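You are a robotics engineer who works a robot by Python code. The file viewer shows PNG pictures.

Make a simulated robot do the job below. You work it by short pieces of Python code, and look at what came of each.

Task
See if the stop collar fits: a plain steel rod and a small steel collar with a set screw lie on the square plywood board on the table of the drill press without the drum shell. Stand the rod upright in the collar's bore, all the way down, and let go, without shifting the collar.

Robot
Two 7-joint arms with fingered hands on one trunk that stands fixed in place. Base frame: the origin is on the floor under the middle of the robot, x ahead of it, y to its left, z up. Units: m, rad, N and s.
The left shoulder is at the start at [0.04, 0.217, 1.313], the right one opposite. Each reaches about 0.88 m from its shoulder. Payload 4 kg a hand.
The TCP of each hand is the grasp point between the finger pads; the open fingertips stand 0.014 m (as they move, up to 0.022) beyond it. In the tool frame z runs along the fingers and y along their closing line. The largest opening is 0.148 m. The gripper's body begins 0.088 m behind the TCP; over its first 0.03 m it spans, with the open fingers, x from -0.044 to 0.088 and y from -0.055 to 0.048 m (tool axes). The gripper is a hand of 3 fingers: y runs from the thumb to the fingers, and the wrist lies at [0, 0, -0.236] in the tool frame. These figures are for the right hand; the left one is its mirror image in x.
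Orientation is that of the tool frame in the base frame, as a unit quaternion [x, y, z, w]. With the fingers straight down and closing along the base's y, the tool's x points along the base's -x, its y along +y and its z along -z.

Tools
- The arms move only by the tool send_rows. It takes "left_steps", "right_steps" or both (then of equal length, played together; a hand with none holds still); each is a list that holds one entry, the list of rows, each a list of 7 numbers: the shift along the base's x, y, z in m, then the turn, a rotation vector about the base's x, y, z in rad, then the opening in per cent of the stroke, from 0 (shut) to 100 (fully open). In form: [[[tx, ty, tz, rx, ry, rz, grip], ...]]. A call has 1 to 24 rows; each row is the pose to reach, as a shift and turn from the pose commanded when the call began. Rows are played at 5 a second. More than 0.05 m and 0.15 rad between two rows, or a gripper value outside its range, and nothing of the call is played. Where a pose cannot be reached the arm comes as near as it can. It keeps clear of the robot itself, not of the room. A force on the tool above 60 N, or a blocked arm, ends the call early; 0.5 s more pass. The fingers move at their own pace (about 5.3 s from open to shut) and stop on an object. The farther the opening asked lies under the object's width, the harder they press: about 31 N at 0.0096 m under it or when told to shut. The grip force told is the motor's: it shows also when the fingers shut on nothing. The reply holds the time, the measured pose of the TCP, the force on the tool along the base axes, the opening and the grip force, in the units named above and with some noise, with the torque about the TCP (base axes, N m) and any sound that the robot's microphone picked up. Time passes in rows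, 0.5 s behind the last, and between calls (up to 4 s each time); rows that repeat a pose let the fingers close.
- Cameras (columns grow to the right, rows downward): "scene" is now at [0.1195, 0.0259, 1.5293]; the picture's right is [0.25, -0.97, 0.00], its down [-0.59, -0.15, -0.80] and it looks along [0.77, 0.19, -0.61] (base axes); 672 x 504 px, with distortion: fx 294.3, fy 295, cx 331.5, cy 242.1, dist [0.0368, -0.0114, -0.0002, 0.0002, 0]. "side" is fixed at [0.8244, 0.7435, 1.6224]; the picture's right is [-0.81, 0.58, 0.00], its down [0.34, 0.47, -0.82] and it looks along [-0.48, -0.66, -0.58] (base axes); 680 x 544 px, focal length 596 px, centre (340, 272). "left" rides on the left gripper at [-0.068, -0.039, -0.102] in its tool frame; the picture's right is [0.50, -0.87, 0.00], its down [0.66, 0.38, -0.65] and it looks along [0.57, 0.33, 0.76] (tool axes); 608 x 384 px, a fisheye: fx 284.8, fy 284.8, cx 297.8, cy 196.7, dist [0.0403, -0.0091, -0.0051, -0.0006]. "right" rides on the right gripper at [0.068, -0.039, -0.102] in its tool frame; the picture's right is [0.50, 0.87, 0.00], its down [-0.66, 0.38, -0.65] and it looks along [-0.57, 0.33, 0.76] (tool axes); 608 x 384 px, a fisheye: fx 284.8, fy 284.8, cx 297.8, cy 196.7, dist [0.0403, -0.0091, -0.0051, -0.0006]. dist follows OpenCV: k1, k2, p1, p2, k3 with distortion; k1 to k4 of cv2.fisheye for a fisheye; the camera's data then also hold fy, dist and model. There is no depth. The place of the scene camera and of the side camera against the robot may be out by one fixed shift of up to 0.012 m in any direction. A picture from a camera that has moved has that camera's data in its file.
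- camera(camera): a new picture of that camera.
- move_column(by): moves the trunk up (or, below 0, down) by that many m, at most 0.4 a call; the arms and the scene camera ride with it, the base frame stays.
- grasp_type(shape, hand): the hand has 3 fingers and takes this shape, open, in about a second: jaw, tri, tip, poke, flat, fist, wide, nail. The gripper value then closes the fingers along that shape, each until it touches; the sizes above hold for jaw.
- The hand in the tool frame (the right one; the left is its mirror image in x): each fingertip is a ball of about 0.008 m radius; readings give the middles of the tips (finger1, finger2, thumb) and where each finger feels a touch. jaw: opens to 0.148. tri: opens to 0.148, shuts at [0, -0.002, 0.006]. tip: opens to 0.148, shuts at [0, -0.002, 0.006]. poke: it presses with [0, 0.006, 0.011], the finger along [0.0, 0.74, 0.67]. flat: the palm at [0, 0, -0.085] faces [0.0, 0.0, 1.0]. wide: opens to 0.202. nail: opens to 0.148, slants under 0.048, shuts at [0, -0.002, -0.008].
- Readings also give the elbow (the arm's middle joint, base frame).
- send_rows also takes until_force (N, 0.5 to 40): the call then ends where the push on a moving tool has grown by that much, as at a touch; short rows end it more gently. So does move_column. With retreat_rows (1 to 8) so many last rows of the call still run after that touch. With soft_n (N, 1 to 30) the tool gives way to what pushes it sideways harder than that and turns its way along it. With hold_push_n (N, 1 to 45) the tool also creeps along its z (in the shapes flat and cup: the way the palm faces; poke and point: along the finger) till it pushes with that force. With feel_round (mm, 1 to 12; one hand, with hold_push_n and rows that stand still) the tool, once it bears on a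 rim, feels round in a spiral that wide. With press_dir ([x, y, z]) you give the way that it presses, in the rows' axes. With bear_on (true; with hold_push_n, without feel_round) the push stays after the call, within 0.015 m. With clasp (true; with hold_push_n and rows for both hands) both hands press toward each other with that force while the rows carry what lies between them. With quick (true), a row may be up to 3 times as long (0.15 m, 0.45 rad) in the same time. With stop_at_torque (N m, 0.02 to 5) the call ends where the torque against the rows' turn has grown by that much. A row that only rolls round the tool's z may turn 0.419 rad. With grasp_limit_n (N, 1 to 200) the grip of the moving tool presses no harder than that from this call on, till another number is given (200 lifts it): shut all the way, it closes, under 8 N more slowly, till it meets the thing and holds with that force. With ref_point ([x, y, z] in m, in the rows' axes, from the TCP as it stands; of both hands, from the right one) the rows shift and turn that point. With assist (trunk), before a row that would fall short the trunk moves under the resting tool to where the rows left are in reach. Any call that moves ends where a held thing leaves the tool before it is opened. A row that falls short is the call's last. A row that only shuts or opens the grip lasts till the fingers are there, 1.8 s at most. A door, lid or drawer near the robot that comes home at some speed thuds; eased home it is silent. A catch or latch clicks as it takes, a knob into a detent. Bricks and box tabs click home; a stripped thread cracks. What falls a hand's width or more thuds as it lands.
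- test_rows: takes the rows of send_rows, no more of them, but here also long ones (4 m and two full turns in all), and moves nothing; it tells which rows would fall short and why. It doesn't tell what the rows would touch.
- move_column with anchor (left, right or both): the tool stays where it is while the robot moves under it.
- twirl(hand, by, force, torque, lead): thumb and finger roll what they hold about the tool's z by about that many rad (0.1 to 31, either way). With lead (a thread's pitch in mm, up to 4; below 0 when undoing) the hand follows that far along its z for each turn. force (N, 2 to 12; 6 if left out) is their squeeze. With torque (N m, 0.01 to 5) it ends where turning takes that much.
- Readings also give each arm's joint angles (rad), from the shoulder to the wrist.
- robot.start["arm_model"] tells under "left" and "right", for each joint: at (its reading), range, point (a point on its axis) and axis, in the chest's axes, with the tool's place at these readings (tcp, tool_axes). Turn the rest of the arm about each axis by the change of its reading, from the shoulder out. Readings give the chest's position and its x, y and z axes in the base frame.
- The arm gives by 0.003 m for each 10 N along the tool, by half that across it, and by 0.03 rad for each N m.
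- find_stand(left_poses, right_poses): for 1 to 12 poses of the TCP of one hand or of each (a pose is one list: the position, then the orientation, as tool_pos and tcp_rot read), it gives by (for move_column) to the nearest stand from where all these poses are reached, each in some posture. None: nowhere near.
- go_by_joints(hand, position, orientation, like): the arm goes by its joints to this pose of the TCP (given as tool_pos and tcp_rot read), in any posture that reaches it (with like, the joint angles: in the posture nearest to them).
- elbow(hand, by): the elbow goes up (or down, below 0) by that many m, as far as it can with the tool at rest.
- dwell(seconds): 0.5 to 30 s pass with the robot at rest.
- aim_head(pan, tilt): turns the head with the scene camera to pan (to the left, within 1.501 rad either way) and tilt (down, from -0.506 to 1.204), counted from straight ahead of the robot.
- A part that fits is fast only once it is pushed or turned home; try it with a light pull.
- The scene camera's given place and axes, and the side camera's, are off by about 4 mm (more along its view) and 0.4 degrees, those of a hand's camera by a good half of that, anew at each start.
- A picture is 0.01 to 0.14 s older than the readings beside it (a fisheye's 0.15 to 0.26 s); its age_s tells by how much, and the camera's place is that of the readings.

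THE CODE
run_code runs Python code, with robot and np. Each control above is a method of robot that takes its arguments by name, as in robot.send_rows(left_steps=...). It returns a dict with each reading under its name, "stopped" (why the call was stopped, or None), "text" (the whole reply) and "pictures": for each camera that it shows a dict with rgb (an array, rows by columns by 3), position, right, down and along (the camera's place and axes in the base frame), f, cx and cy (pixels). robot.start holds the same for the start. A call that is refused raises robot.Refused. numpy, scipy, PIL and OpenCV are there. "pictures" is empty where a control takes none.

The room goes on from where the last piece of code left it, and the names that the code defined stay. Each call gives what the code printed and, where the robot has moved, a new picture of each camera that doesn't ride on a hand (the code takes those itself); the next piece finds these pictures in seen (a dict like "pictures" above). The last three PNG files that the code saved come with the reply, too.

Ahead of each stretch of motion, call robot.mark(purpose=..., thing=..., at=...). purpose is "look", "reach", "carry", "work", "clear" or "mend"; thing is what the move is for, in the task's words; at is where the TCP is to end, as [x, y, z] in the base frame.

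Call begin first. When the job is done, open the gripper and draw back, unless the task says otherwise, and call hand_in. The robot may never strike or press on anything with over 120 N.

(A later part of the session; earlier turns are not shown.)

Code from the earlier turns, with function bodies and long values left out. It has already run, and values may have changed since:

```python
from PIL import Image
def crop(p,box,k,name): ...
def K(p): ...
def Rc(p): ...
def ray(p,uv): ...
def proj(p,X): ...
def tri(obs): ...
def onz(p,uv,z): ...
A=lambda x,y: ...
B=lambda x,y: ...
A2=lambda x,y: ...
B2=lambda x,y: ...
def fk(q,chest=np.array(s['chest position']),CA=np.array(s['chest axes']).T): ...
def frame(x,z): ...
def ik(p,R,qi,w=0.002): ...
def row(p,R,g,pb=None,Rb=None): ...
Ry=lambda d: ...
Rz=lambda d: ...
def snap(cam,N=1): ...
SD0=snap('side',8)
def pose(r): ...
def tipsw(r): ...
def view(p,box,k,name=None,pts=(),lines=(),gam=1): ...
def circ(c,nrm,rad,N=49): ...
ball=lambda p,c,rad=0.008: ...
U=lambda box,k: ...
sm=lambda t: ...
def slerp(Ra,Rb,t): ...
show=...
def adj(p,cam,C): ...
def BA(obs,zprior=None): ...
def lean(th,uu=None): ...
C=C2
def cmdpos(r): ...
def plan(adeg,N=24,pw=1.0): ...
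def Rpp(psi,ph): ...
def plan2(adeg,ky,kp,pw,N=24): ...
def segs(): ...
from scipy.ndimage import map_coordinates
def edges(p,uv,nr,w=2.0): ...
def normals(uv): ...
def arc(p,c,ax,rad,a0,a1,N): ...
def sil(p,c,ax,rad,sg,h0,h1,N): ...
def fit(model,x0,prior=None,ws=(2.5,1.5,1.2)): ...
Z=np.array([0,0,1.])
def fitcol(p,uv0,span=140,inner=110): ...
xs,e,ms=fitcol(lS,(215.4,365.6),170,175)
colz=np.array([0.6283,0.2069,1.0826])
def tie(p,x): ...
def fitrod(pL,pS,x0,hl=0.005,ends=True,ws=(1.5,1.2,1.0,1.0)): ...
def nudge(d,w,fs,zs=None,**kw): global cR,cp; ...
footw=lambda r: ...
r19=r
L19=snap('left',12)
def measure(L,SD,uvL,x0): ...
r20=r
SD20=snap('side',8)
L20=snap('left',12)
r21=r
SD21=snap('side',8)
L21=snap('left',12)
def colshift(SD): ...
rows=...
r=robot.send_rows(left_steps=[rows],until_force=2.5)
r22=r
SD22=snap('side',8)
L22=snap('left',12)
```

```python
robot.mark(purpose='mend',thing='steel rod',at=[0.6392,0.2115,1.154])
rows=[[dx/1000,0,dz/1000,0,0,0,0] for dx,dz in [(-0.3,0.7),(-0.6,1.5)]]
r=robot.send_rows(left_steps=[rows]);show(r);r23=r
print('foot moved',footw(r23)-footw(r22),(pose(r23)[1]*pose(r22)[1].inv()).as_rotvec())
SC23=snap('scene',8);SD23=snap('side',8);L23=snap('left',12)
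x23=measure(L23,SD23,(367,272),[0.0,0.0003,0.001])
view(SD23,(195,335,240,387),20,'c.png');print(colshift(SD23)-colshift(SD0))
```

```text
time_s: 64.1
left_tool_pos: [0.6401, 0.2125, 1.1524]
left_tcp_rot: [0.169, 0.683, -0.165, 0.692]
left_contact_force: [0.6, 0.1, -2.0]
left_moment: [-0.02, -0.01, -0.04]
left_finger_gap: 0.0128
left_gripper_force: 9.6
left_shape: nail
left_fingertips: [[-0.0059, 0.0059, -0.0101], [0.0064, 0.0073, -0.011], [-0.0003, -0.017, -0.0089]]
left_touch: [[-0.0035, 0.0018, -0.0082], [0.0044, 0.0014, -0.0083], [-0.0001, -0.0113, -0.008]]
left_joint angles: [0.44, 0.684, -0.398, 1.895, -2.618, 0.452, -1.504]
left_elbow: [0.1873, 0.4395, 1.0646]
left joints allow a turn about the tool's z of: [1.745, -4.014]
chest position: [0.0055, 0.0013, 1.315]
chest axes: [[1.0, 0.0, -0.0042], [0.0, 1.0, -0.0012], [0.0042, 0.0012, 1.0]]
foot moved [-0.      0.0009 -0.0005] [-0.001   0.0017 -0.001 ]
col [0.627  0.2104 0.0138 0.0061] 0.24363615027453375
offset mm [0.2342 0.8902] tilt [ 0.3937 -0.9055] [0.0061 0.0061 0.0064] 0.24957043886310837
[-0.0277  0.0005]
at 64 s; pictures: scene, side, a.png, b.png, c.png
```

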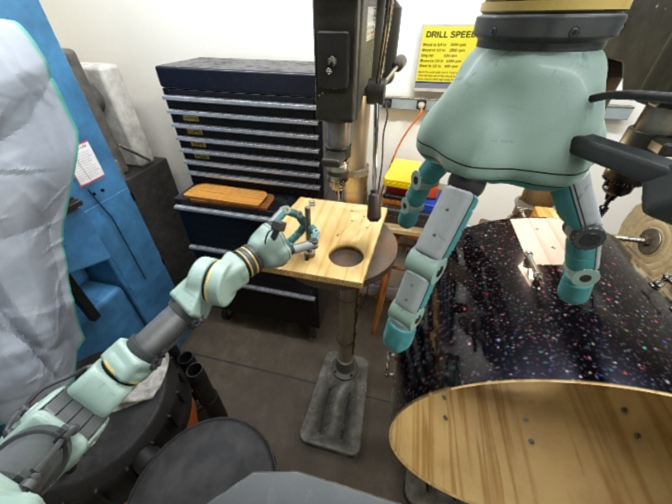

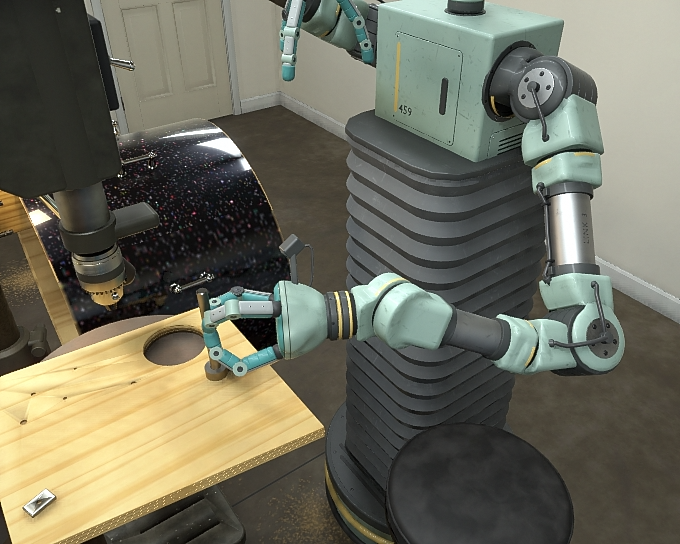

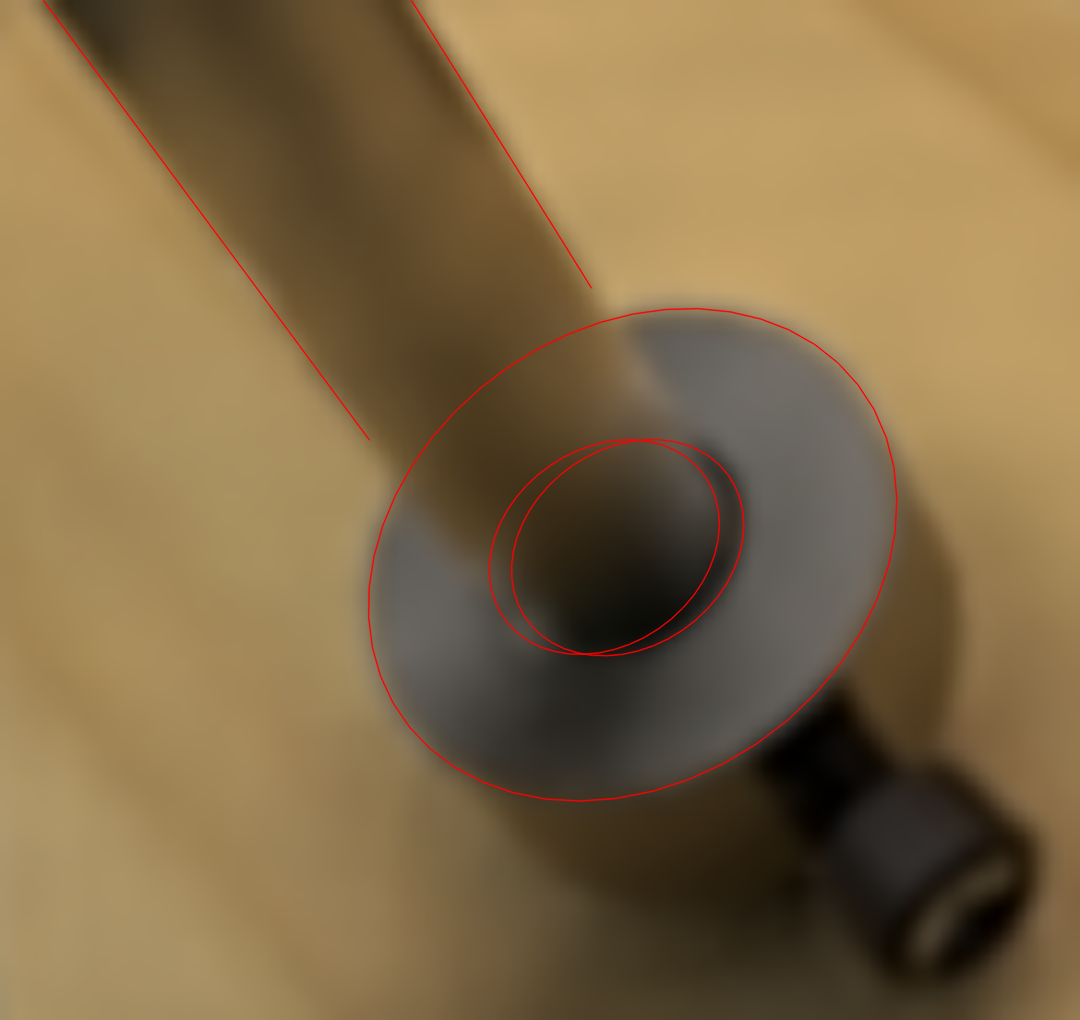

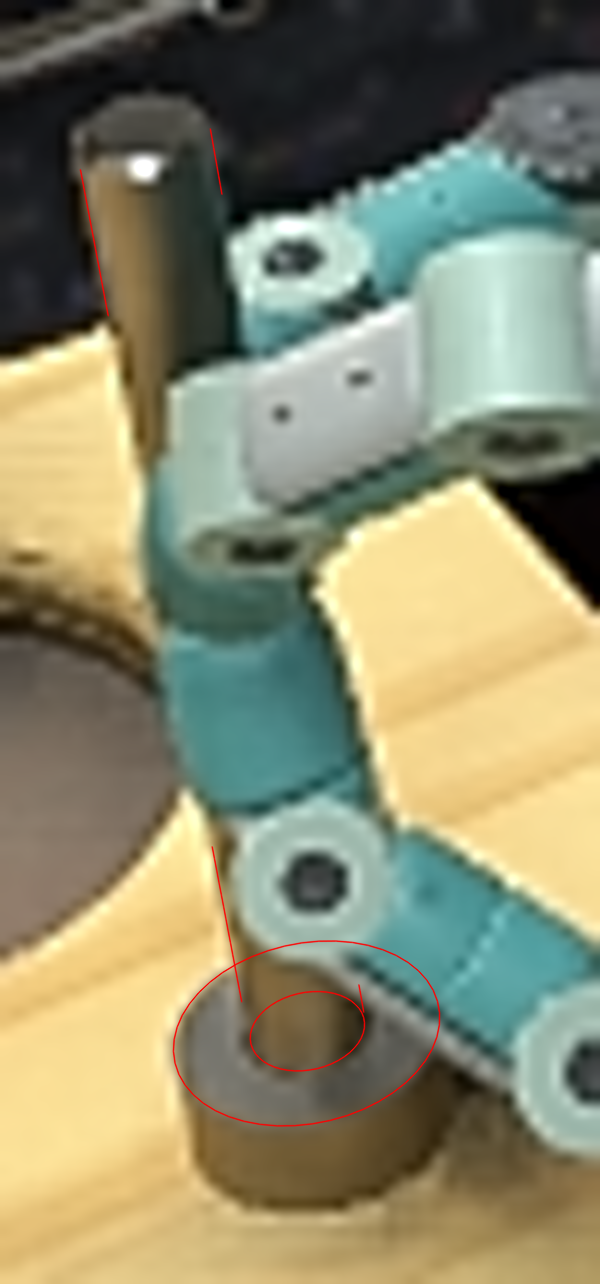

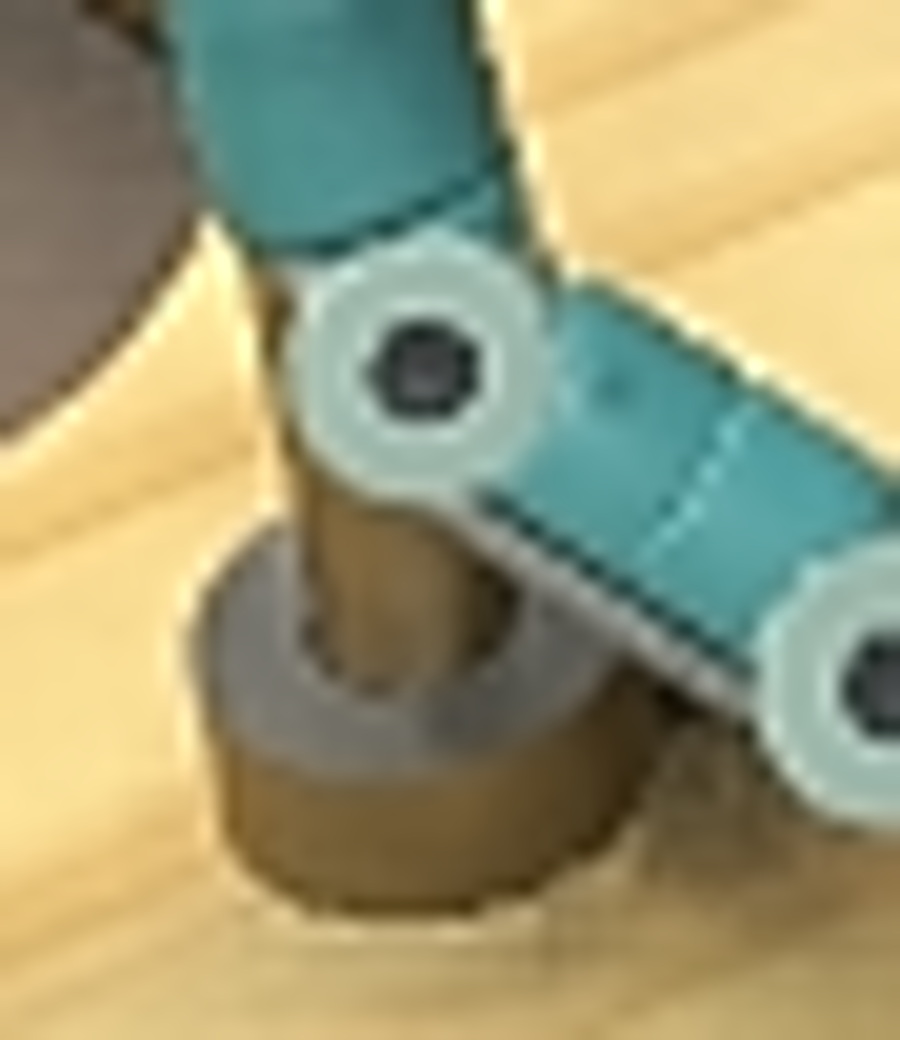

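```python
rows=[[-0.0002*f,0,0.0003*g,-0.0125*f,0,0,0] for f,g in [(.5,.8),(1,1)]]
r=robot.send_rows(left_steps=[rows]);show(r);r24=r
print('foot moved',footw(r24)-footw(r23),(pose(r24)[1]*pose(r23)[1].inv()).as_rotvec())
SC24=snap('scene',8);SD24=snap('side',8);L24=snap('left',12)
x24=measure(L24,SD24,(366,271),[0.0,0.0002,0.0005])
view(SD24,(195,335,240,387),20,'c.png');print(colshift(SD24)-colshift(SD0))
```

```text
time_s: 64.8
left_tool_pos: [0.6386, 0.2112, 1.1543]
left_tcp_rot: [0.166, 0.681, -0.167, 0.693]
left_contact_force: [0.6, 0.2, -0.4]
left_moment: [0.0, -0.03, 0.01]
left_finger_gap: 0.0128
left_gripper_force: 10.1
left_shape: nail
left_fingertips: [[-0.0059, 0.0059, -0.0101], [0.0064, 0.0073, -0.011], [-0.0003, -0.017, -0.0089]]
left_touch: [[-0.0044, 0.0017, -0.0077], [0.0034, 0.0021, -0.0079], [0.0001, -0.012, -0.009]]
left_joint angles: [0.433, 0.681, -0.391, 1.901, -2.616, 0.447, -1.499]
left_elbow: [0.1888, 0.4383, 1.0635]
left joints allow a turn about the tool's z of: [1.92, -4.014]
chest position: [0.0054, 0.0012, 1.315]
chest axes: [[1.0, 0.0, -0.0041], [0.0, 1.0, -0.0011], [0.0041, 0.0011, 1.0]]
foot moved [-0.0013 -0.0019  0.0019] [-0.0079 -0.0025  0.001 ]
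col [0.628  0.2103 0.0138 0.0062] 0.3495064038299946
offset mm [-1.3051  0.0222] tilt [ 0.1895 -0.5862] [0.0061 0.0061 0.0064] 0.210590396138522
[-0.0151  0.0125]
at 65 s; pictures: scene, side, a.png, b.png, c.png
```

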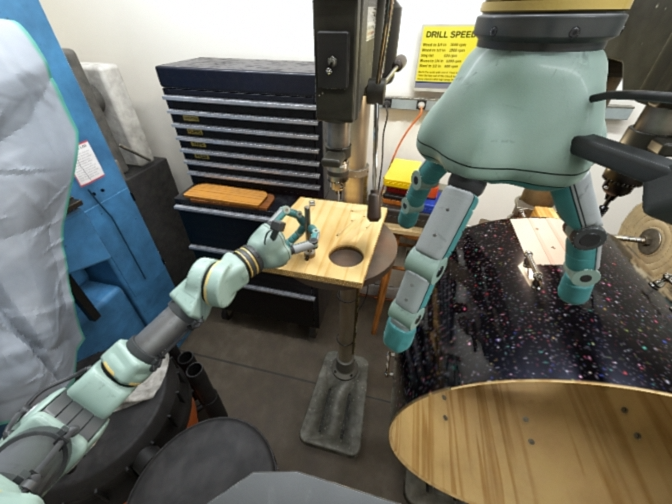

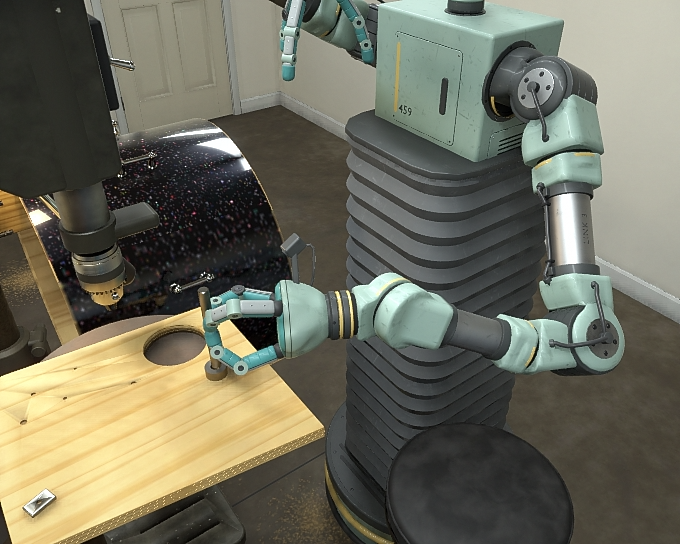

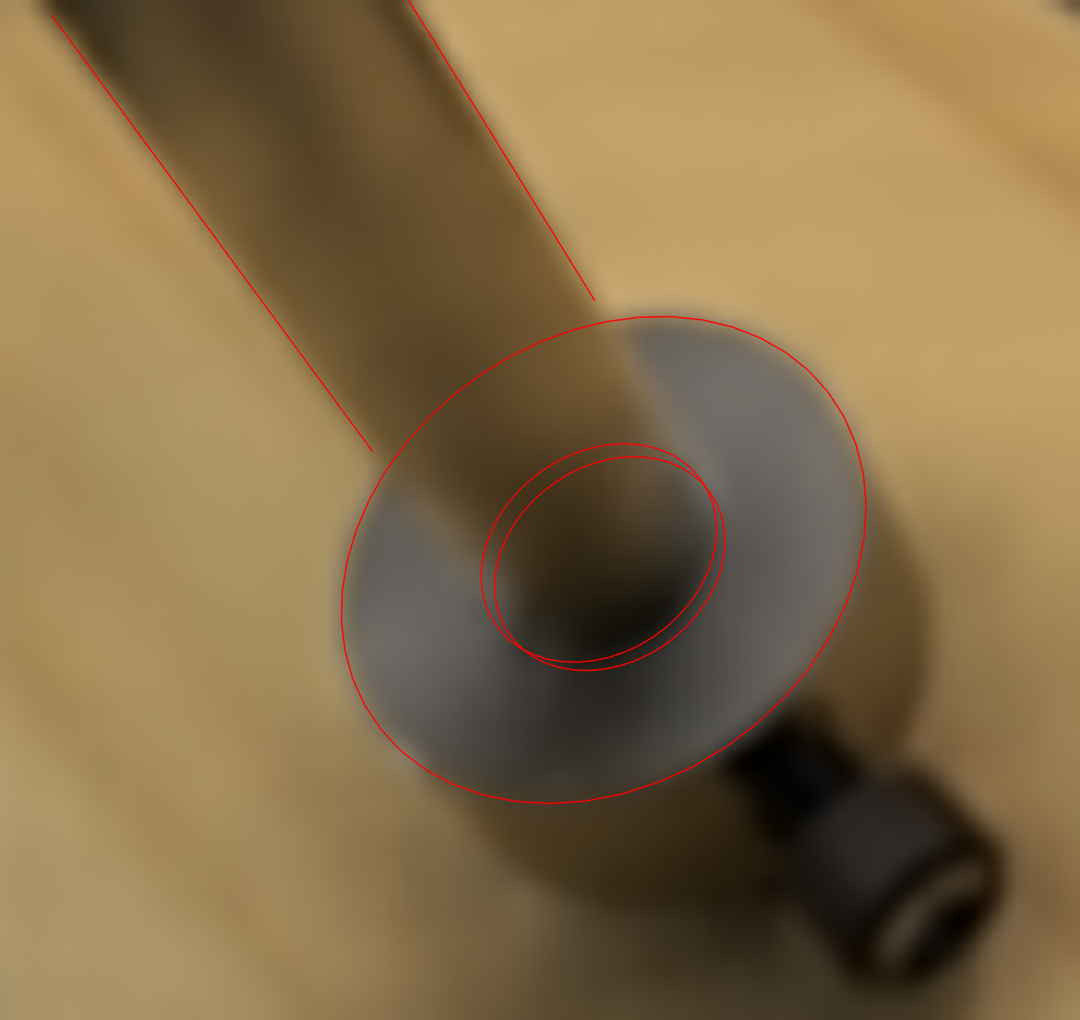

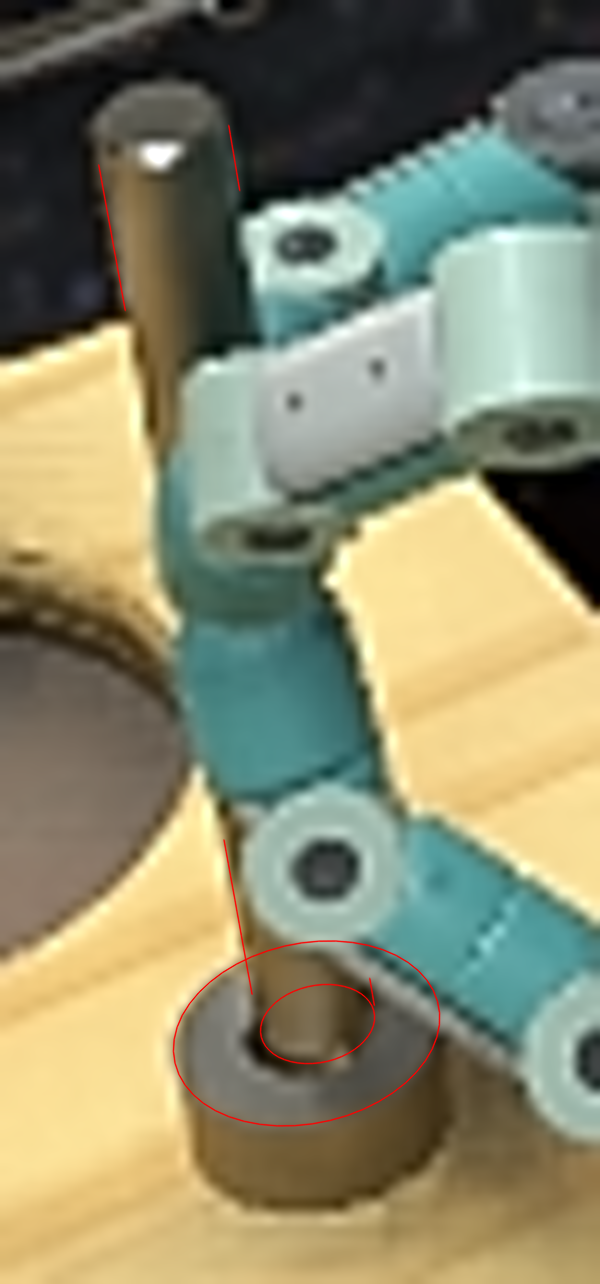

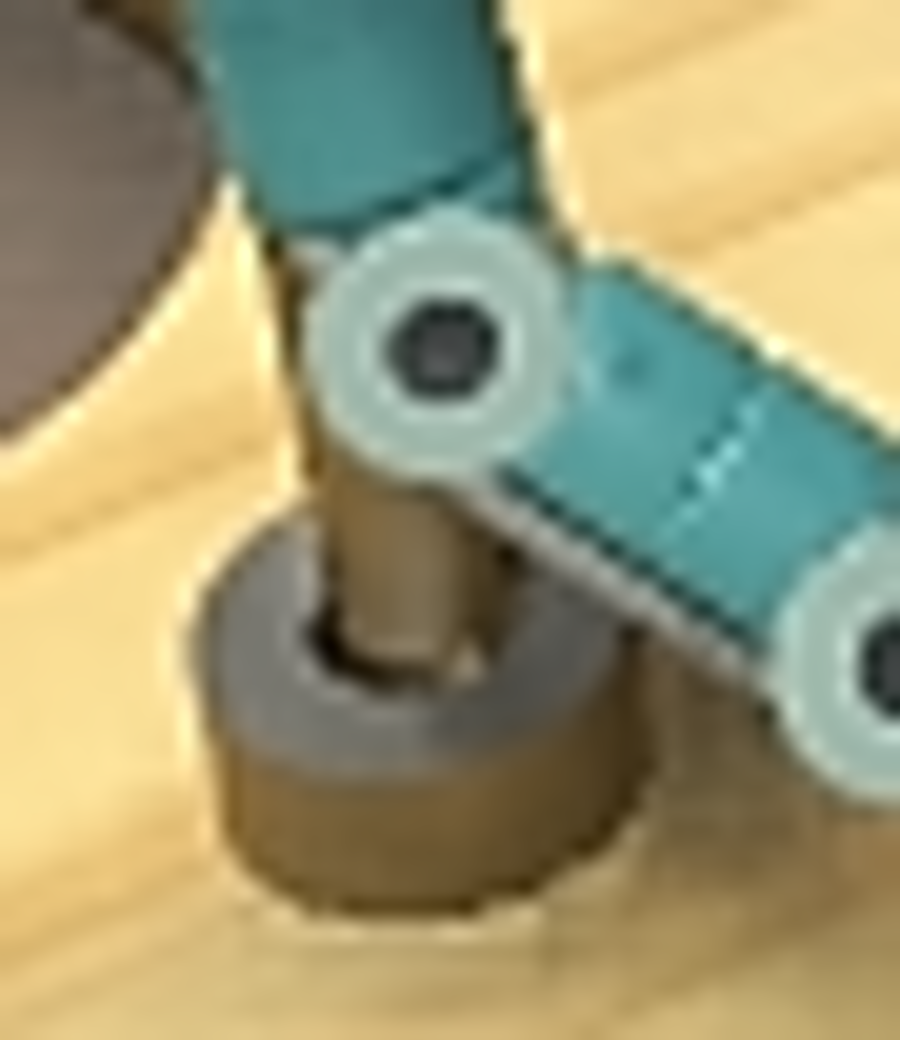

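```python
rows=[[0.0011*f,-0.0002*f,-0.0005*f,0,0,0,0] for f in (.5,1)]
r=robot.send_rows(left_steps=[rows]);show(r);r25=r
print('foot moved',footw(r25)-footw(r24),(pose(r25)[1]*pose(r24)[1].inv()).as_rotvec())
SC25=snap('scene',8);SD25=snap('side',8);L25=snap('left',12)
x25=measure(L25,SD25,(365,271.5),[-0.0003,0.0,0.0007])
view(SD25,(195,335,240,387),20,'c.png');print(colshift(SD25)-colshift(SD0))
```

```text
time_s: 65.6
left_tool_pos: [0.6399, 0.2106, 1.1527]
left_tcp_rot: [0.166, 0.681, -0.167, 0.693]
left_contact_force: [0.0, 0.4, -1.2]
left_moment: [-0.02, 0.0, 0.0]
left_finger_gap: 0.0128
left_gripper_force: 9.9
left_shape: nail
left_fingertips: [[-0.0059, 0.0059, -0.0101], [0.0064, 0.0073, -0.011], [-0.0003, -0.017, -0.0089]]
left_touch: [[-0.0045, 0.0023, -0.008], [0.0041, 0.0026, -0.0079], [-0.0002, -0.012, -0.0082]]
left_joint angles: [0.436, 0.679, -0.394, 1.894, -2.615, 0.443, -1.501]
left_elbow: [0.187, 0.44, 1.0605]
left joints allow a turn about the tool's z of: [1.92, -4.014]
chest position: [0.0054, 0.0012, 1.315]
chest axes: [[1.0, 0.0, -0.0041], [0.0, 1.0, -0.0011], [0.0041, 0.0011, 1.0]]
foot moved [ 0.0013 -0.0006 -0.0016] [0. 0. 0.]
col [0.6263 0.2098 0.0138 0.0062] 0.22474333866817003
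offset mm [ 0.3324 -0.0103] tilt [ 0.4217 -0.6613] [0.0061 0.0061 0.0061] 0.15847136810914514
[-0.0098  0.0409]
at 66 s; pictures: scene, side, a.png, b.png, c.png
```

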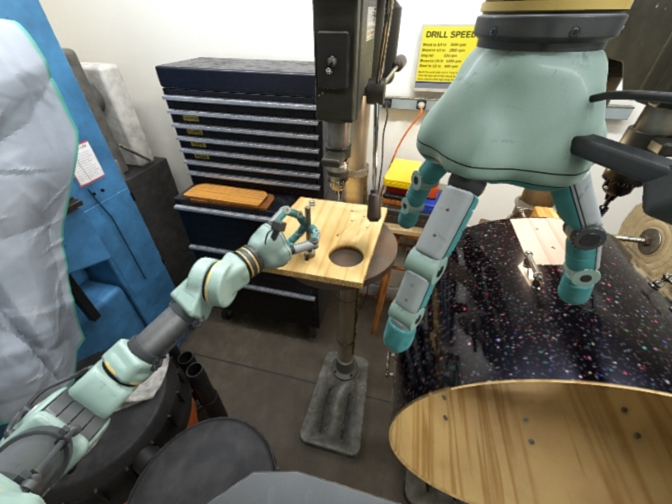

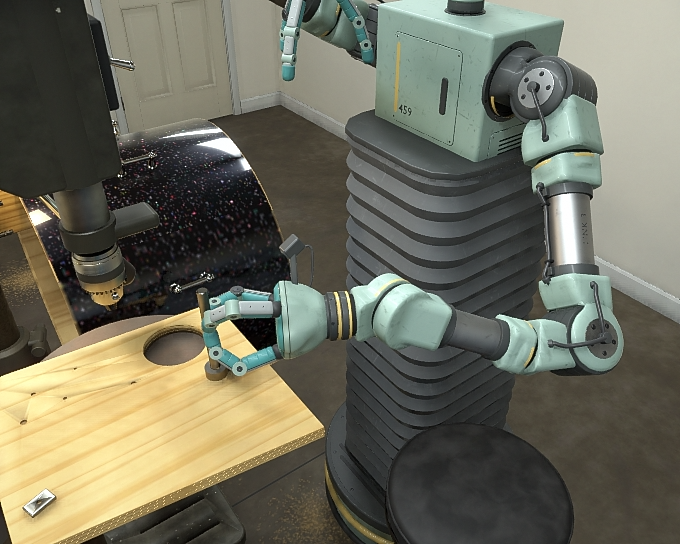

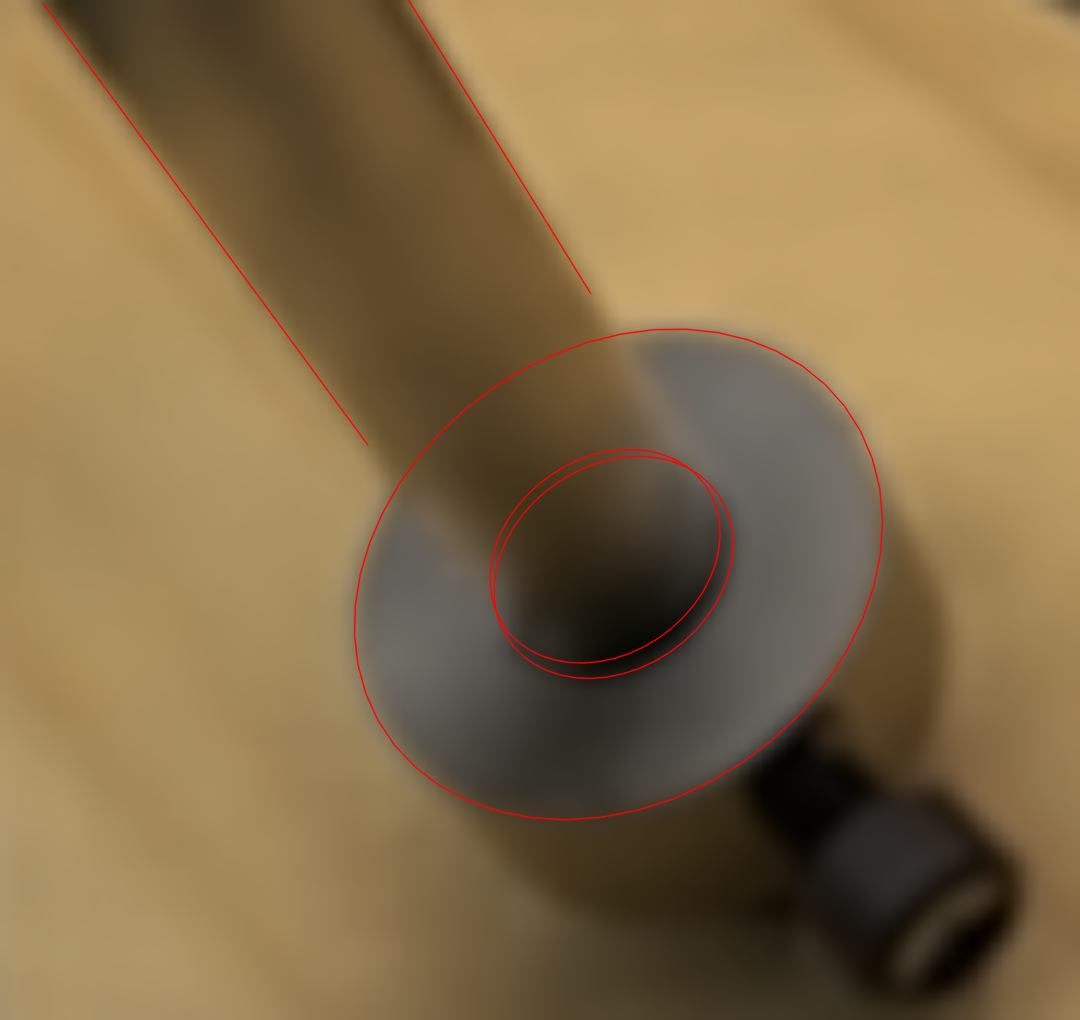

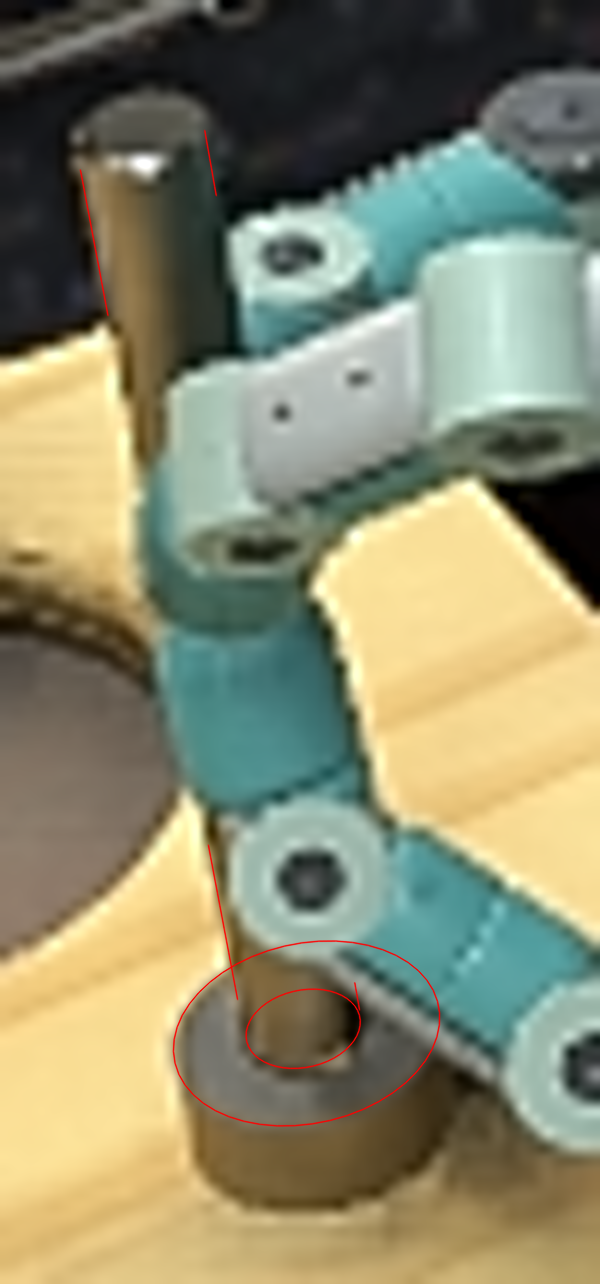

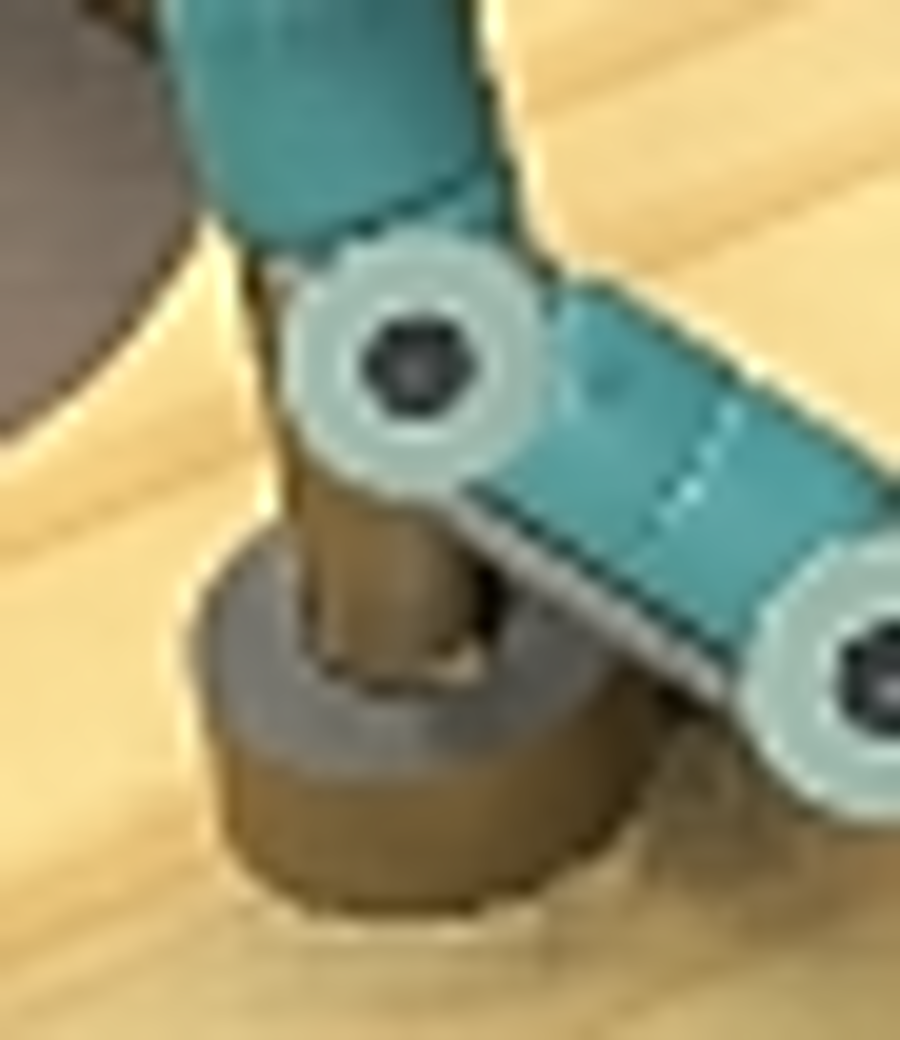

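```python
robot.mark(purpose='carry',thing='steel rod',at=[0.6395,0.2106,1.140])
rows=[[dx/1000,0,dz/1000,0,0,0,0] for dx,dz in [(-0.15,-0.5),(-0.25,-1.3),(-0.3,-2.3),(-0.3,-3.5),(-0.3,-5)]]
r=robot.send_rows(left_steps=[rows],until_force=3);show(r);r26=r
print('foot moved',footw(r26)-footw(r25),(pose(r26)[1]*pose(r25)[1].inv()).as_rotvec())
SC26=snap('scene',8);SD26=snap('side',8);L26=snap('left',12)
view(L26,(315,225,405,310),12,'a.png');view(SD26,(190,280,250,390),11,'b.png');print(colshift(SD26)-colshift(SD0))
```

```text
time_s: 67.2
left_tool_pos: [0.6402, 0.2105, 1.1523]
left_tcp_rot: [0.166, 0.682, -0.168, 0.693]
left_contact_force: [-0.1, 0.3, -0.1]
left_moment: [-0.04, -0.02, 0.0]
left_finger_gap: 0.0125
left_gripper_force: 10.1
left_shape: nail
left_fingertips: [[-0.0059, 0.0059, -0.0101], [0.0064, 0.0073, -0.011], [-0.0003, -0.017, -0.0089]]
left_touch: [[-0.004, 0.0021, -0.0075], [0.0039, 0.0018, -0.0082], [0.0, -0.0123, -0.0074]]
left_joint angles: [0.438, 0.679, -0.396, 1.892, -2.613, 0.443, -1.503]
left_elbow: [0.1846, 0.4368, 1.0631]
left joints allow a turn about the tool's z of: [1.92, -4.014]
chest position: [0.0053, 0.0011, 1.315]
chest axes: [[1.0, 0.0, -0.004], [0.0, 1.0, -0.0011], [0.004, 0.0011, 1.0]]
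stopped in row 5 (left hand): the force on the tool changed by as much as was asked; the commanded pose now lies on the row's line, as far along as the tool got
foot moved [ 0.0002 -0.0002 -0.0004] [-0.001   0.0017 -0.0011]
[-0.0063  0.0313]
at 67 s; pictures: scene, side, a.png, b.png
```

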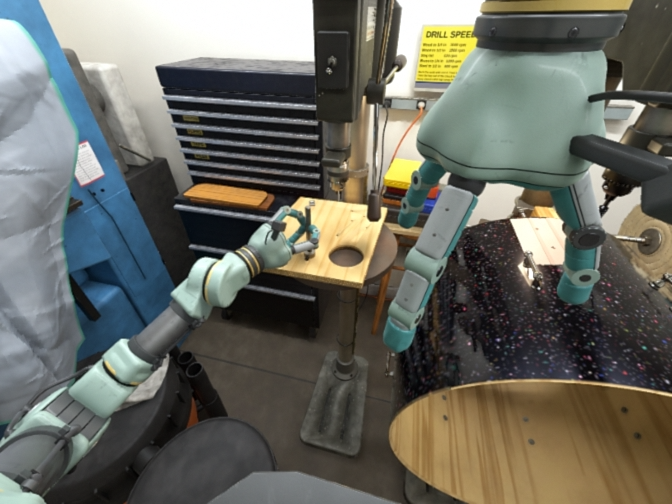

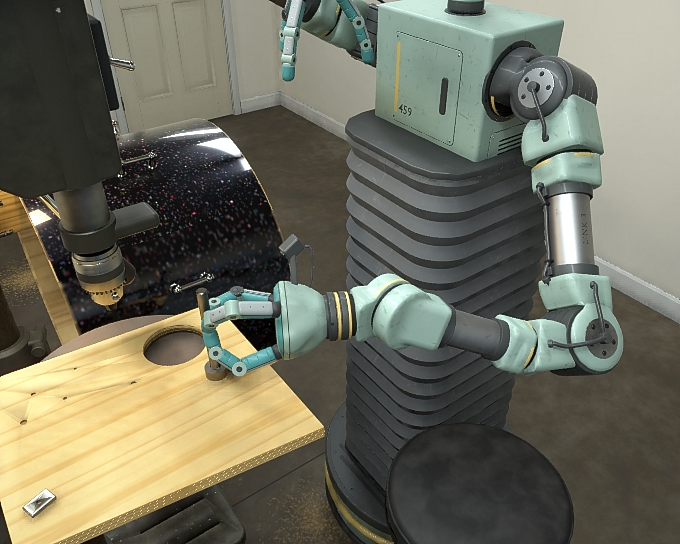

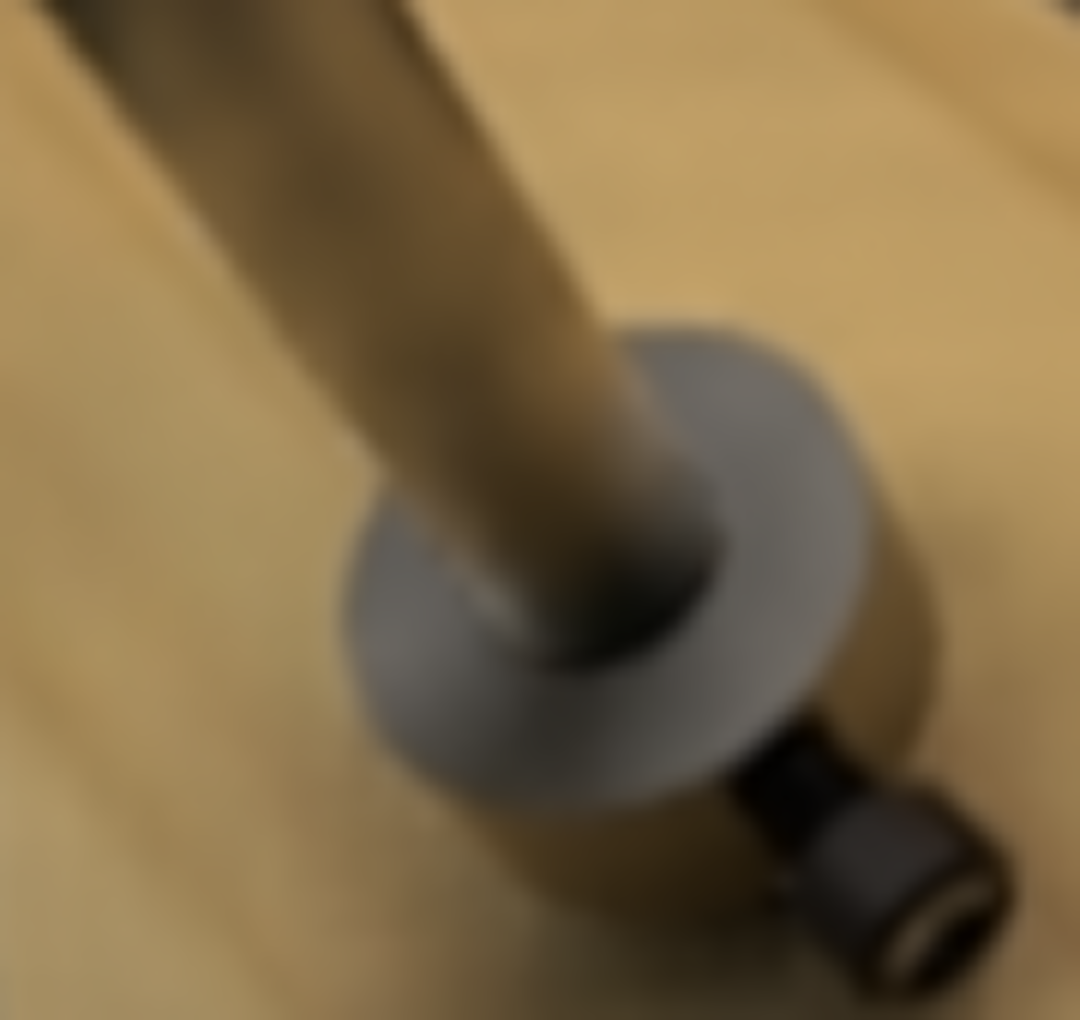

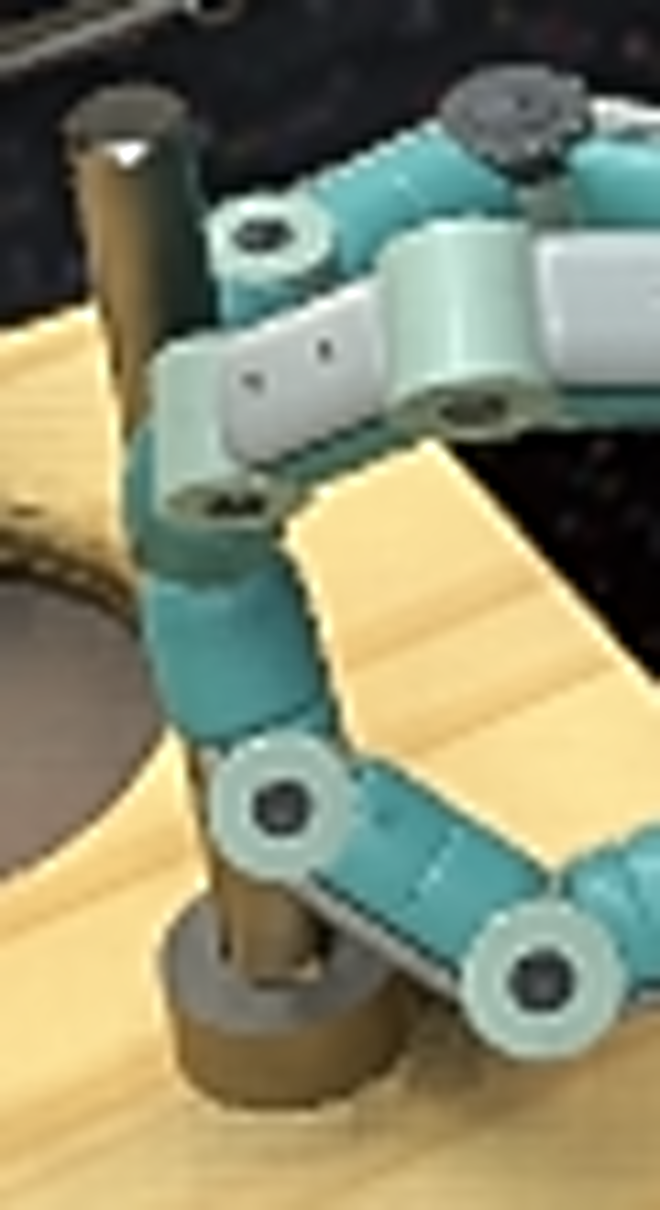

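```python
x26=measure(L26,SD26,(365,271.5),[0.0003,0.0,0.0])
import matplotlib; matplotlib.use('Agg'); import matplotlib.pyplot as plt
def rect(p,half=0.02,h0=-0.025,h1=0.04,res=0.0001):
    v=p['position']-colz;v[2]=0;v/=np.linalg.norm(v);w=np.cross(Z,v)
    a=np.arange(-half,half+1e-9,res);h=np.arange(h1,h0,-res);X=colz+a[None,:,None]*w+h[:,None,None]*Z
    uv=proj(p,X.reshape(-1,3));im=np.stack([map_coordinates(p['f32'][...,c],[uv[:,1],uv[:,0]],order=3) for c in range(3)],-1).reshape(len(h),len(a),3)
    return im,a*1000,h*1000,w
def edge1(im,a,h,hr,ar,ch=1):
    pr=im[(h>=hr[0])&(h<=hr[1])].mean(0)[:,ch];g=np.abs(np.gradient(pr));m=(a>=ar[0])&(a<=ar[1]);g=g*m;g=np.clip(g-0.3*g.max(),0,None);return round(float((g*a).sum()/g.sum()),2)
fig,axs=plt.subplots(2,4,figsize=(16,13))
for j,(nm,SD,L,uv) in enumerate([('0',SD0,L19,(368.6,273.8)),('21',SD21,L21,(365.5,268.5)),('25',SD25,L25,(365,271.5)),('26',SD26,L26,(365,271.5))]):
    im,a,h,w=rect(tie(adj(SD,'side',C),xs));axs[0,j].imshow(np.clip(im/255,0,1),extent=[a[0],a[-1],h[-1],h[0]])
    print(nm,'side',w,'collar',edge1(im,a,h,(-11,-1),(-17,-11)),edge1(im,a,h,(-12,-6),(11,17)),'rod',edge1(im,a,h,(14,24),(-9,-4)),edge1(im,a,h,(3,9),(-8,-4.5)),edge1(im,a,h,(1,3),(4.5,8)))
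    lL=adj(L,'left',C);c0=onz(lL,uv,colz[2]);xl_,e=fit(lambda x:[(lL,arc(lL,np.r_[x[:2],colz[2]],Z,x[2],-140,140,50))],[c0[0],c0[1],.0138])
    im,a,h,w=rect(tie(lL,xl_));axs[1,j].imshow(np.clip(im/200,0,1),extent=[a[0],a[-1],h[-1],h[0]])
    print(nm,'hand',w,'collar',edge1(im,a,h,(-3,3),(-16,-12),0),edge1(im,a,h,(-3,3),(12,16),0),'rod',edge1(im,a,h,(18,26),(-9,-4),0),edge1(im,a,h,(18,26),(4,9),0))
    for k in (0,1):
        for v in (-6,6): axs[k,j].plot([v,v],[-4,-1],'r',lw=.6);axs[k,j].plot([v,v],[10,40],'r',lw=.4)
plt.tight_layout();plt.savefig('c.png',dpi=90)
```

```text
col [0.6267 0.2099 0.0139 0.0061] 0.2618317656252727
offset mm [ 0.6169 -0.0899] tilt [ 0.3126 -0.8708] [0.0061 0.0061 0.0063] 0.2203372145990114
Traceback (most recent call last):
  File "code48", line 3, in <module>
    import matplotlib; matplotlib.use('Agg'); import matplotlib.pyplot as plt
    ^^^^^^^^^^^^^^^^^
ModuleNotFoundError: No module named 'matplotlib'
at 67 s; pictures: a.png, b.png
```

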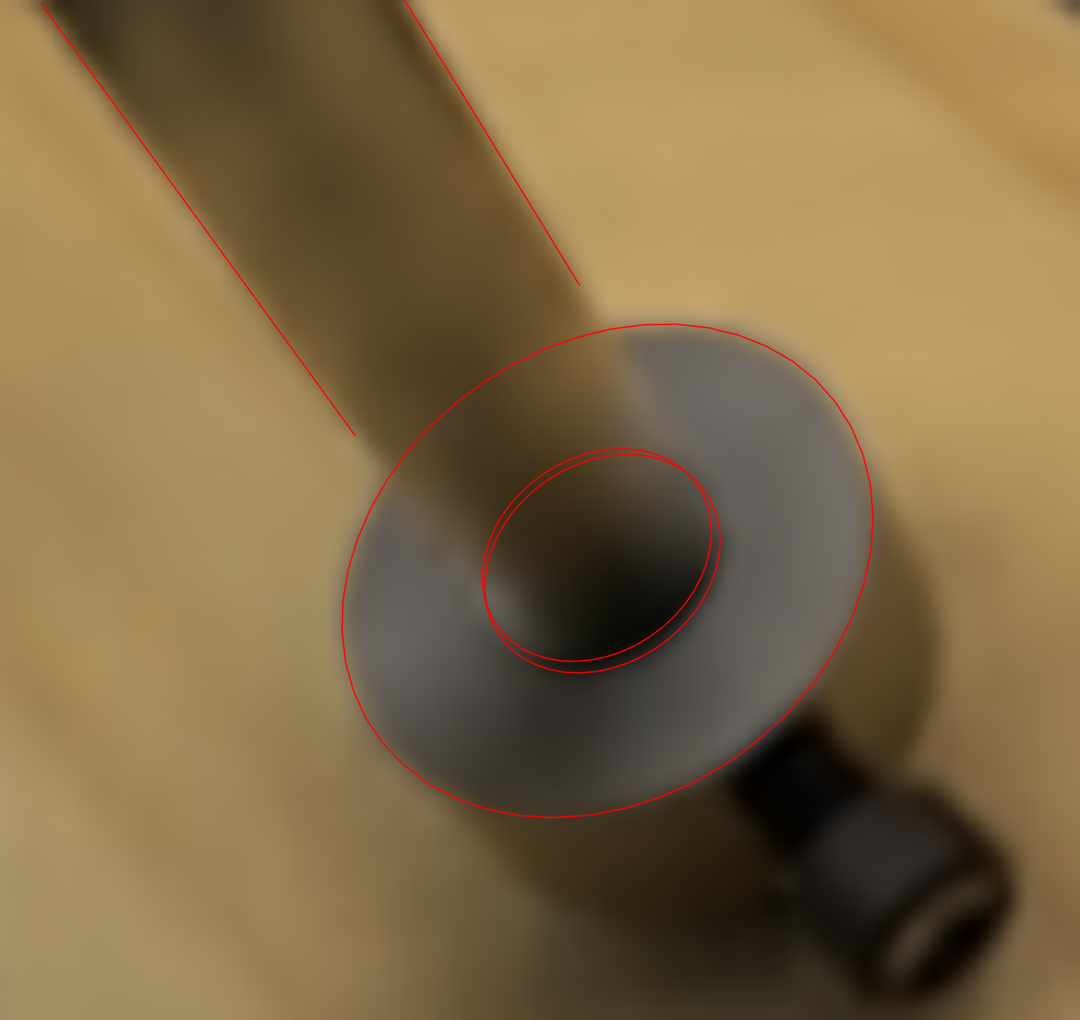

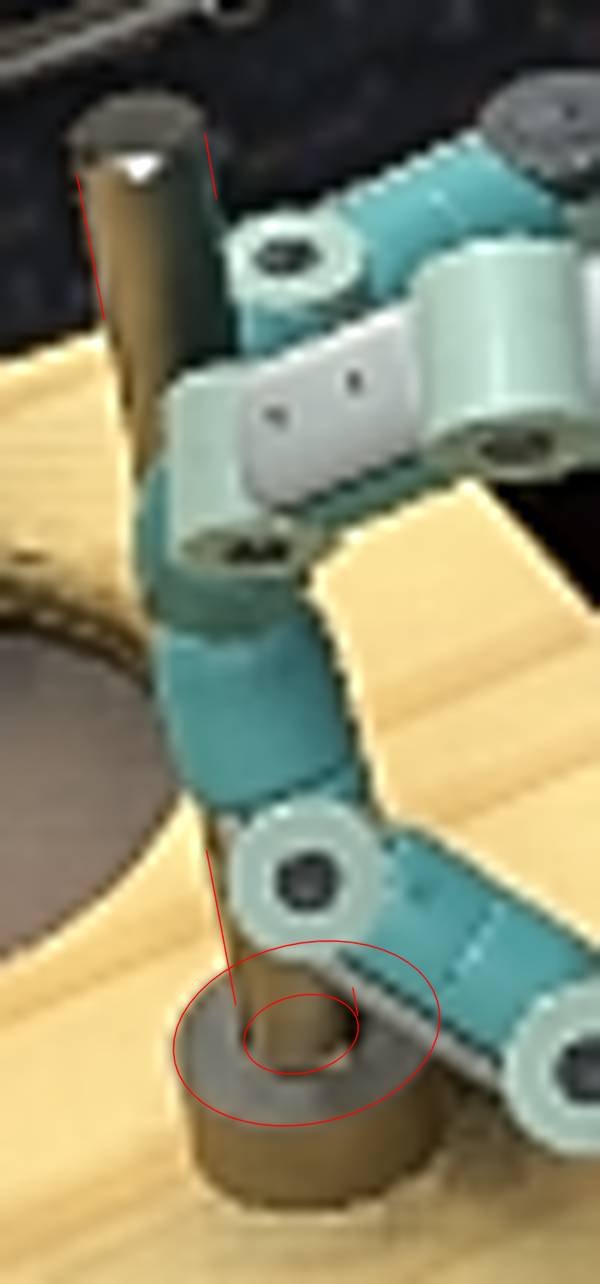

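```python
def rect(p,half=0.02,h0=-0.025,h1=0.035,res=0.000125):
    v=p['position']-colz;v[2]=0;v/=np.linalg.norm(v);w=np.cross(Z,v)
    a=np.arange(-half,half+1e-9,res);h=np.arange(h1,h0,-res);X=colz+a[None,:,None]*w+h[:,None,None]*Z
    uv=proj(p,X.reshape(-1,3));im=np.stack([map_coordinates(p['f32'][...,c],[uv[:,1],uv[:,0]],order=3) for c in range(3)],-1).reshape(len(h),len(a),3)
    return im,a*1000,h*1000,w
def edge1(im,a,h,hr,ar,ch=1):
    pr=im[(h>=hr[0])&(h<=hr[1])].mean(0)[:,ch];g=np.abs(np.gradient(pr));m=(a>=ar[0])&(a<=ar[1]);g=g*m;g=np.clip(g-0.3*g.max(),0,None);return round(float((g*a).sum()/g.sum()),2)
def like(items):
    cols=[]
    for nm,SD,L,uv in items:
        im,a,h,w=rect(tie(adj(SD,'side',C),xs));i1=np.clip(im,0,255)
        print(nm,'side',w,'collar',edge1(im,a,h,(-11,-1),(-17,-11)),edge1(im,a,h,(-12,-6),(11,17)),'rod',edge1(im,a,h,(14,24),(-9,-4)),edge1(im,a,h,(3,9),(-8,-4.5)),edge1(im,a,h,(1,3),(4.5,8)))
        lL=adj(L,'left',C);c0=onz(lL,uv,colz[2]);xl_,e=fit(lambda x:[(lL,arc(lL,np.r_[x[:2],colz[2]],Z,x[2],-140,140,50))],[c0[0],c0[1],.0138])
        im,a,h,w=rect(tie(lL,xl_));i2=np.clip(im*1.3,0,255)
        print(nm,'hand',w,'collar',edge1(im,a,h,(-3,3),(-16,-12),0),edge1(im,a,h,(-3,3),(12,16),0),'rod',edge1(im,a,h,(18,26),(-9,-4),0),edge1(im,a,h,(18,26),(4,9),0))
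        for I in (i1,i2):
            for v in (-6,6): I[::4,np.argmin(abs(a-v))]=[255,0,0]
        cols.append(np.vstack([i1,i2]))
    Image.fromarray(np.hstack(cols).astype(np.uint8)).save('c.png')
like([('0',SD0,L19,(368.6,273.8)),('21',SD21,L21,(365.5,268.5)),('25',SD25,L25,(365,271.5)),('26',SD26,L26,(365,271.5))])
```

```text
0 side [-0.9436  0.331   0.    ] collar -13.88 13.62 rod -6.11 -6.04 5.82
0 hand [-0.1171 -0.9931  0.    ] collar -13.54 13.56 rod -5.67 6.59
21 side [-0.9436  0.331   0.    ] collar -13.89 14.27 rod -5.66 -6.24 6.72
21 hand [-0.1268 -0.9919  0.    ] collar -13.6 13.59 rod -6.74 5.48
25 side [-0.9436  0.331   0.    ] collar -13.89 15.15 rod -6.17 -6.33 6.14
25 hand [-0.124  -0.9923  0.    ] collar -13.63 13.62 rod -5.86 6.25
26 side [-0.9436  0.331   0.    ] collar -13.9 14.49 rod -6.34 -6.26 6.09
26 hand [-0.1221 -0.9925  0.    ] collar -13.73 13.73 rod -5.73 6.4
at 67 s; pictures: c.png
```

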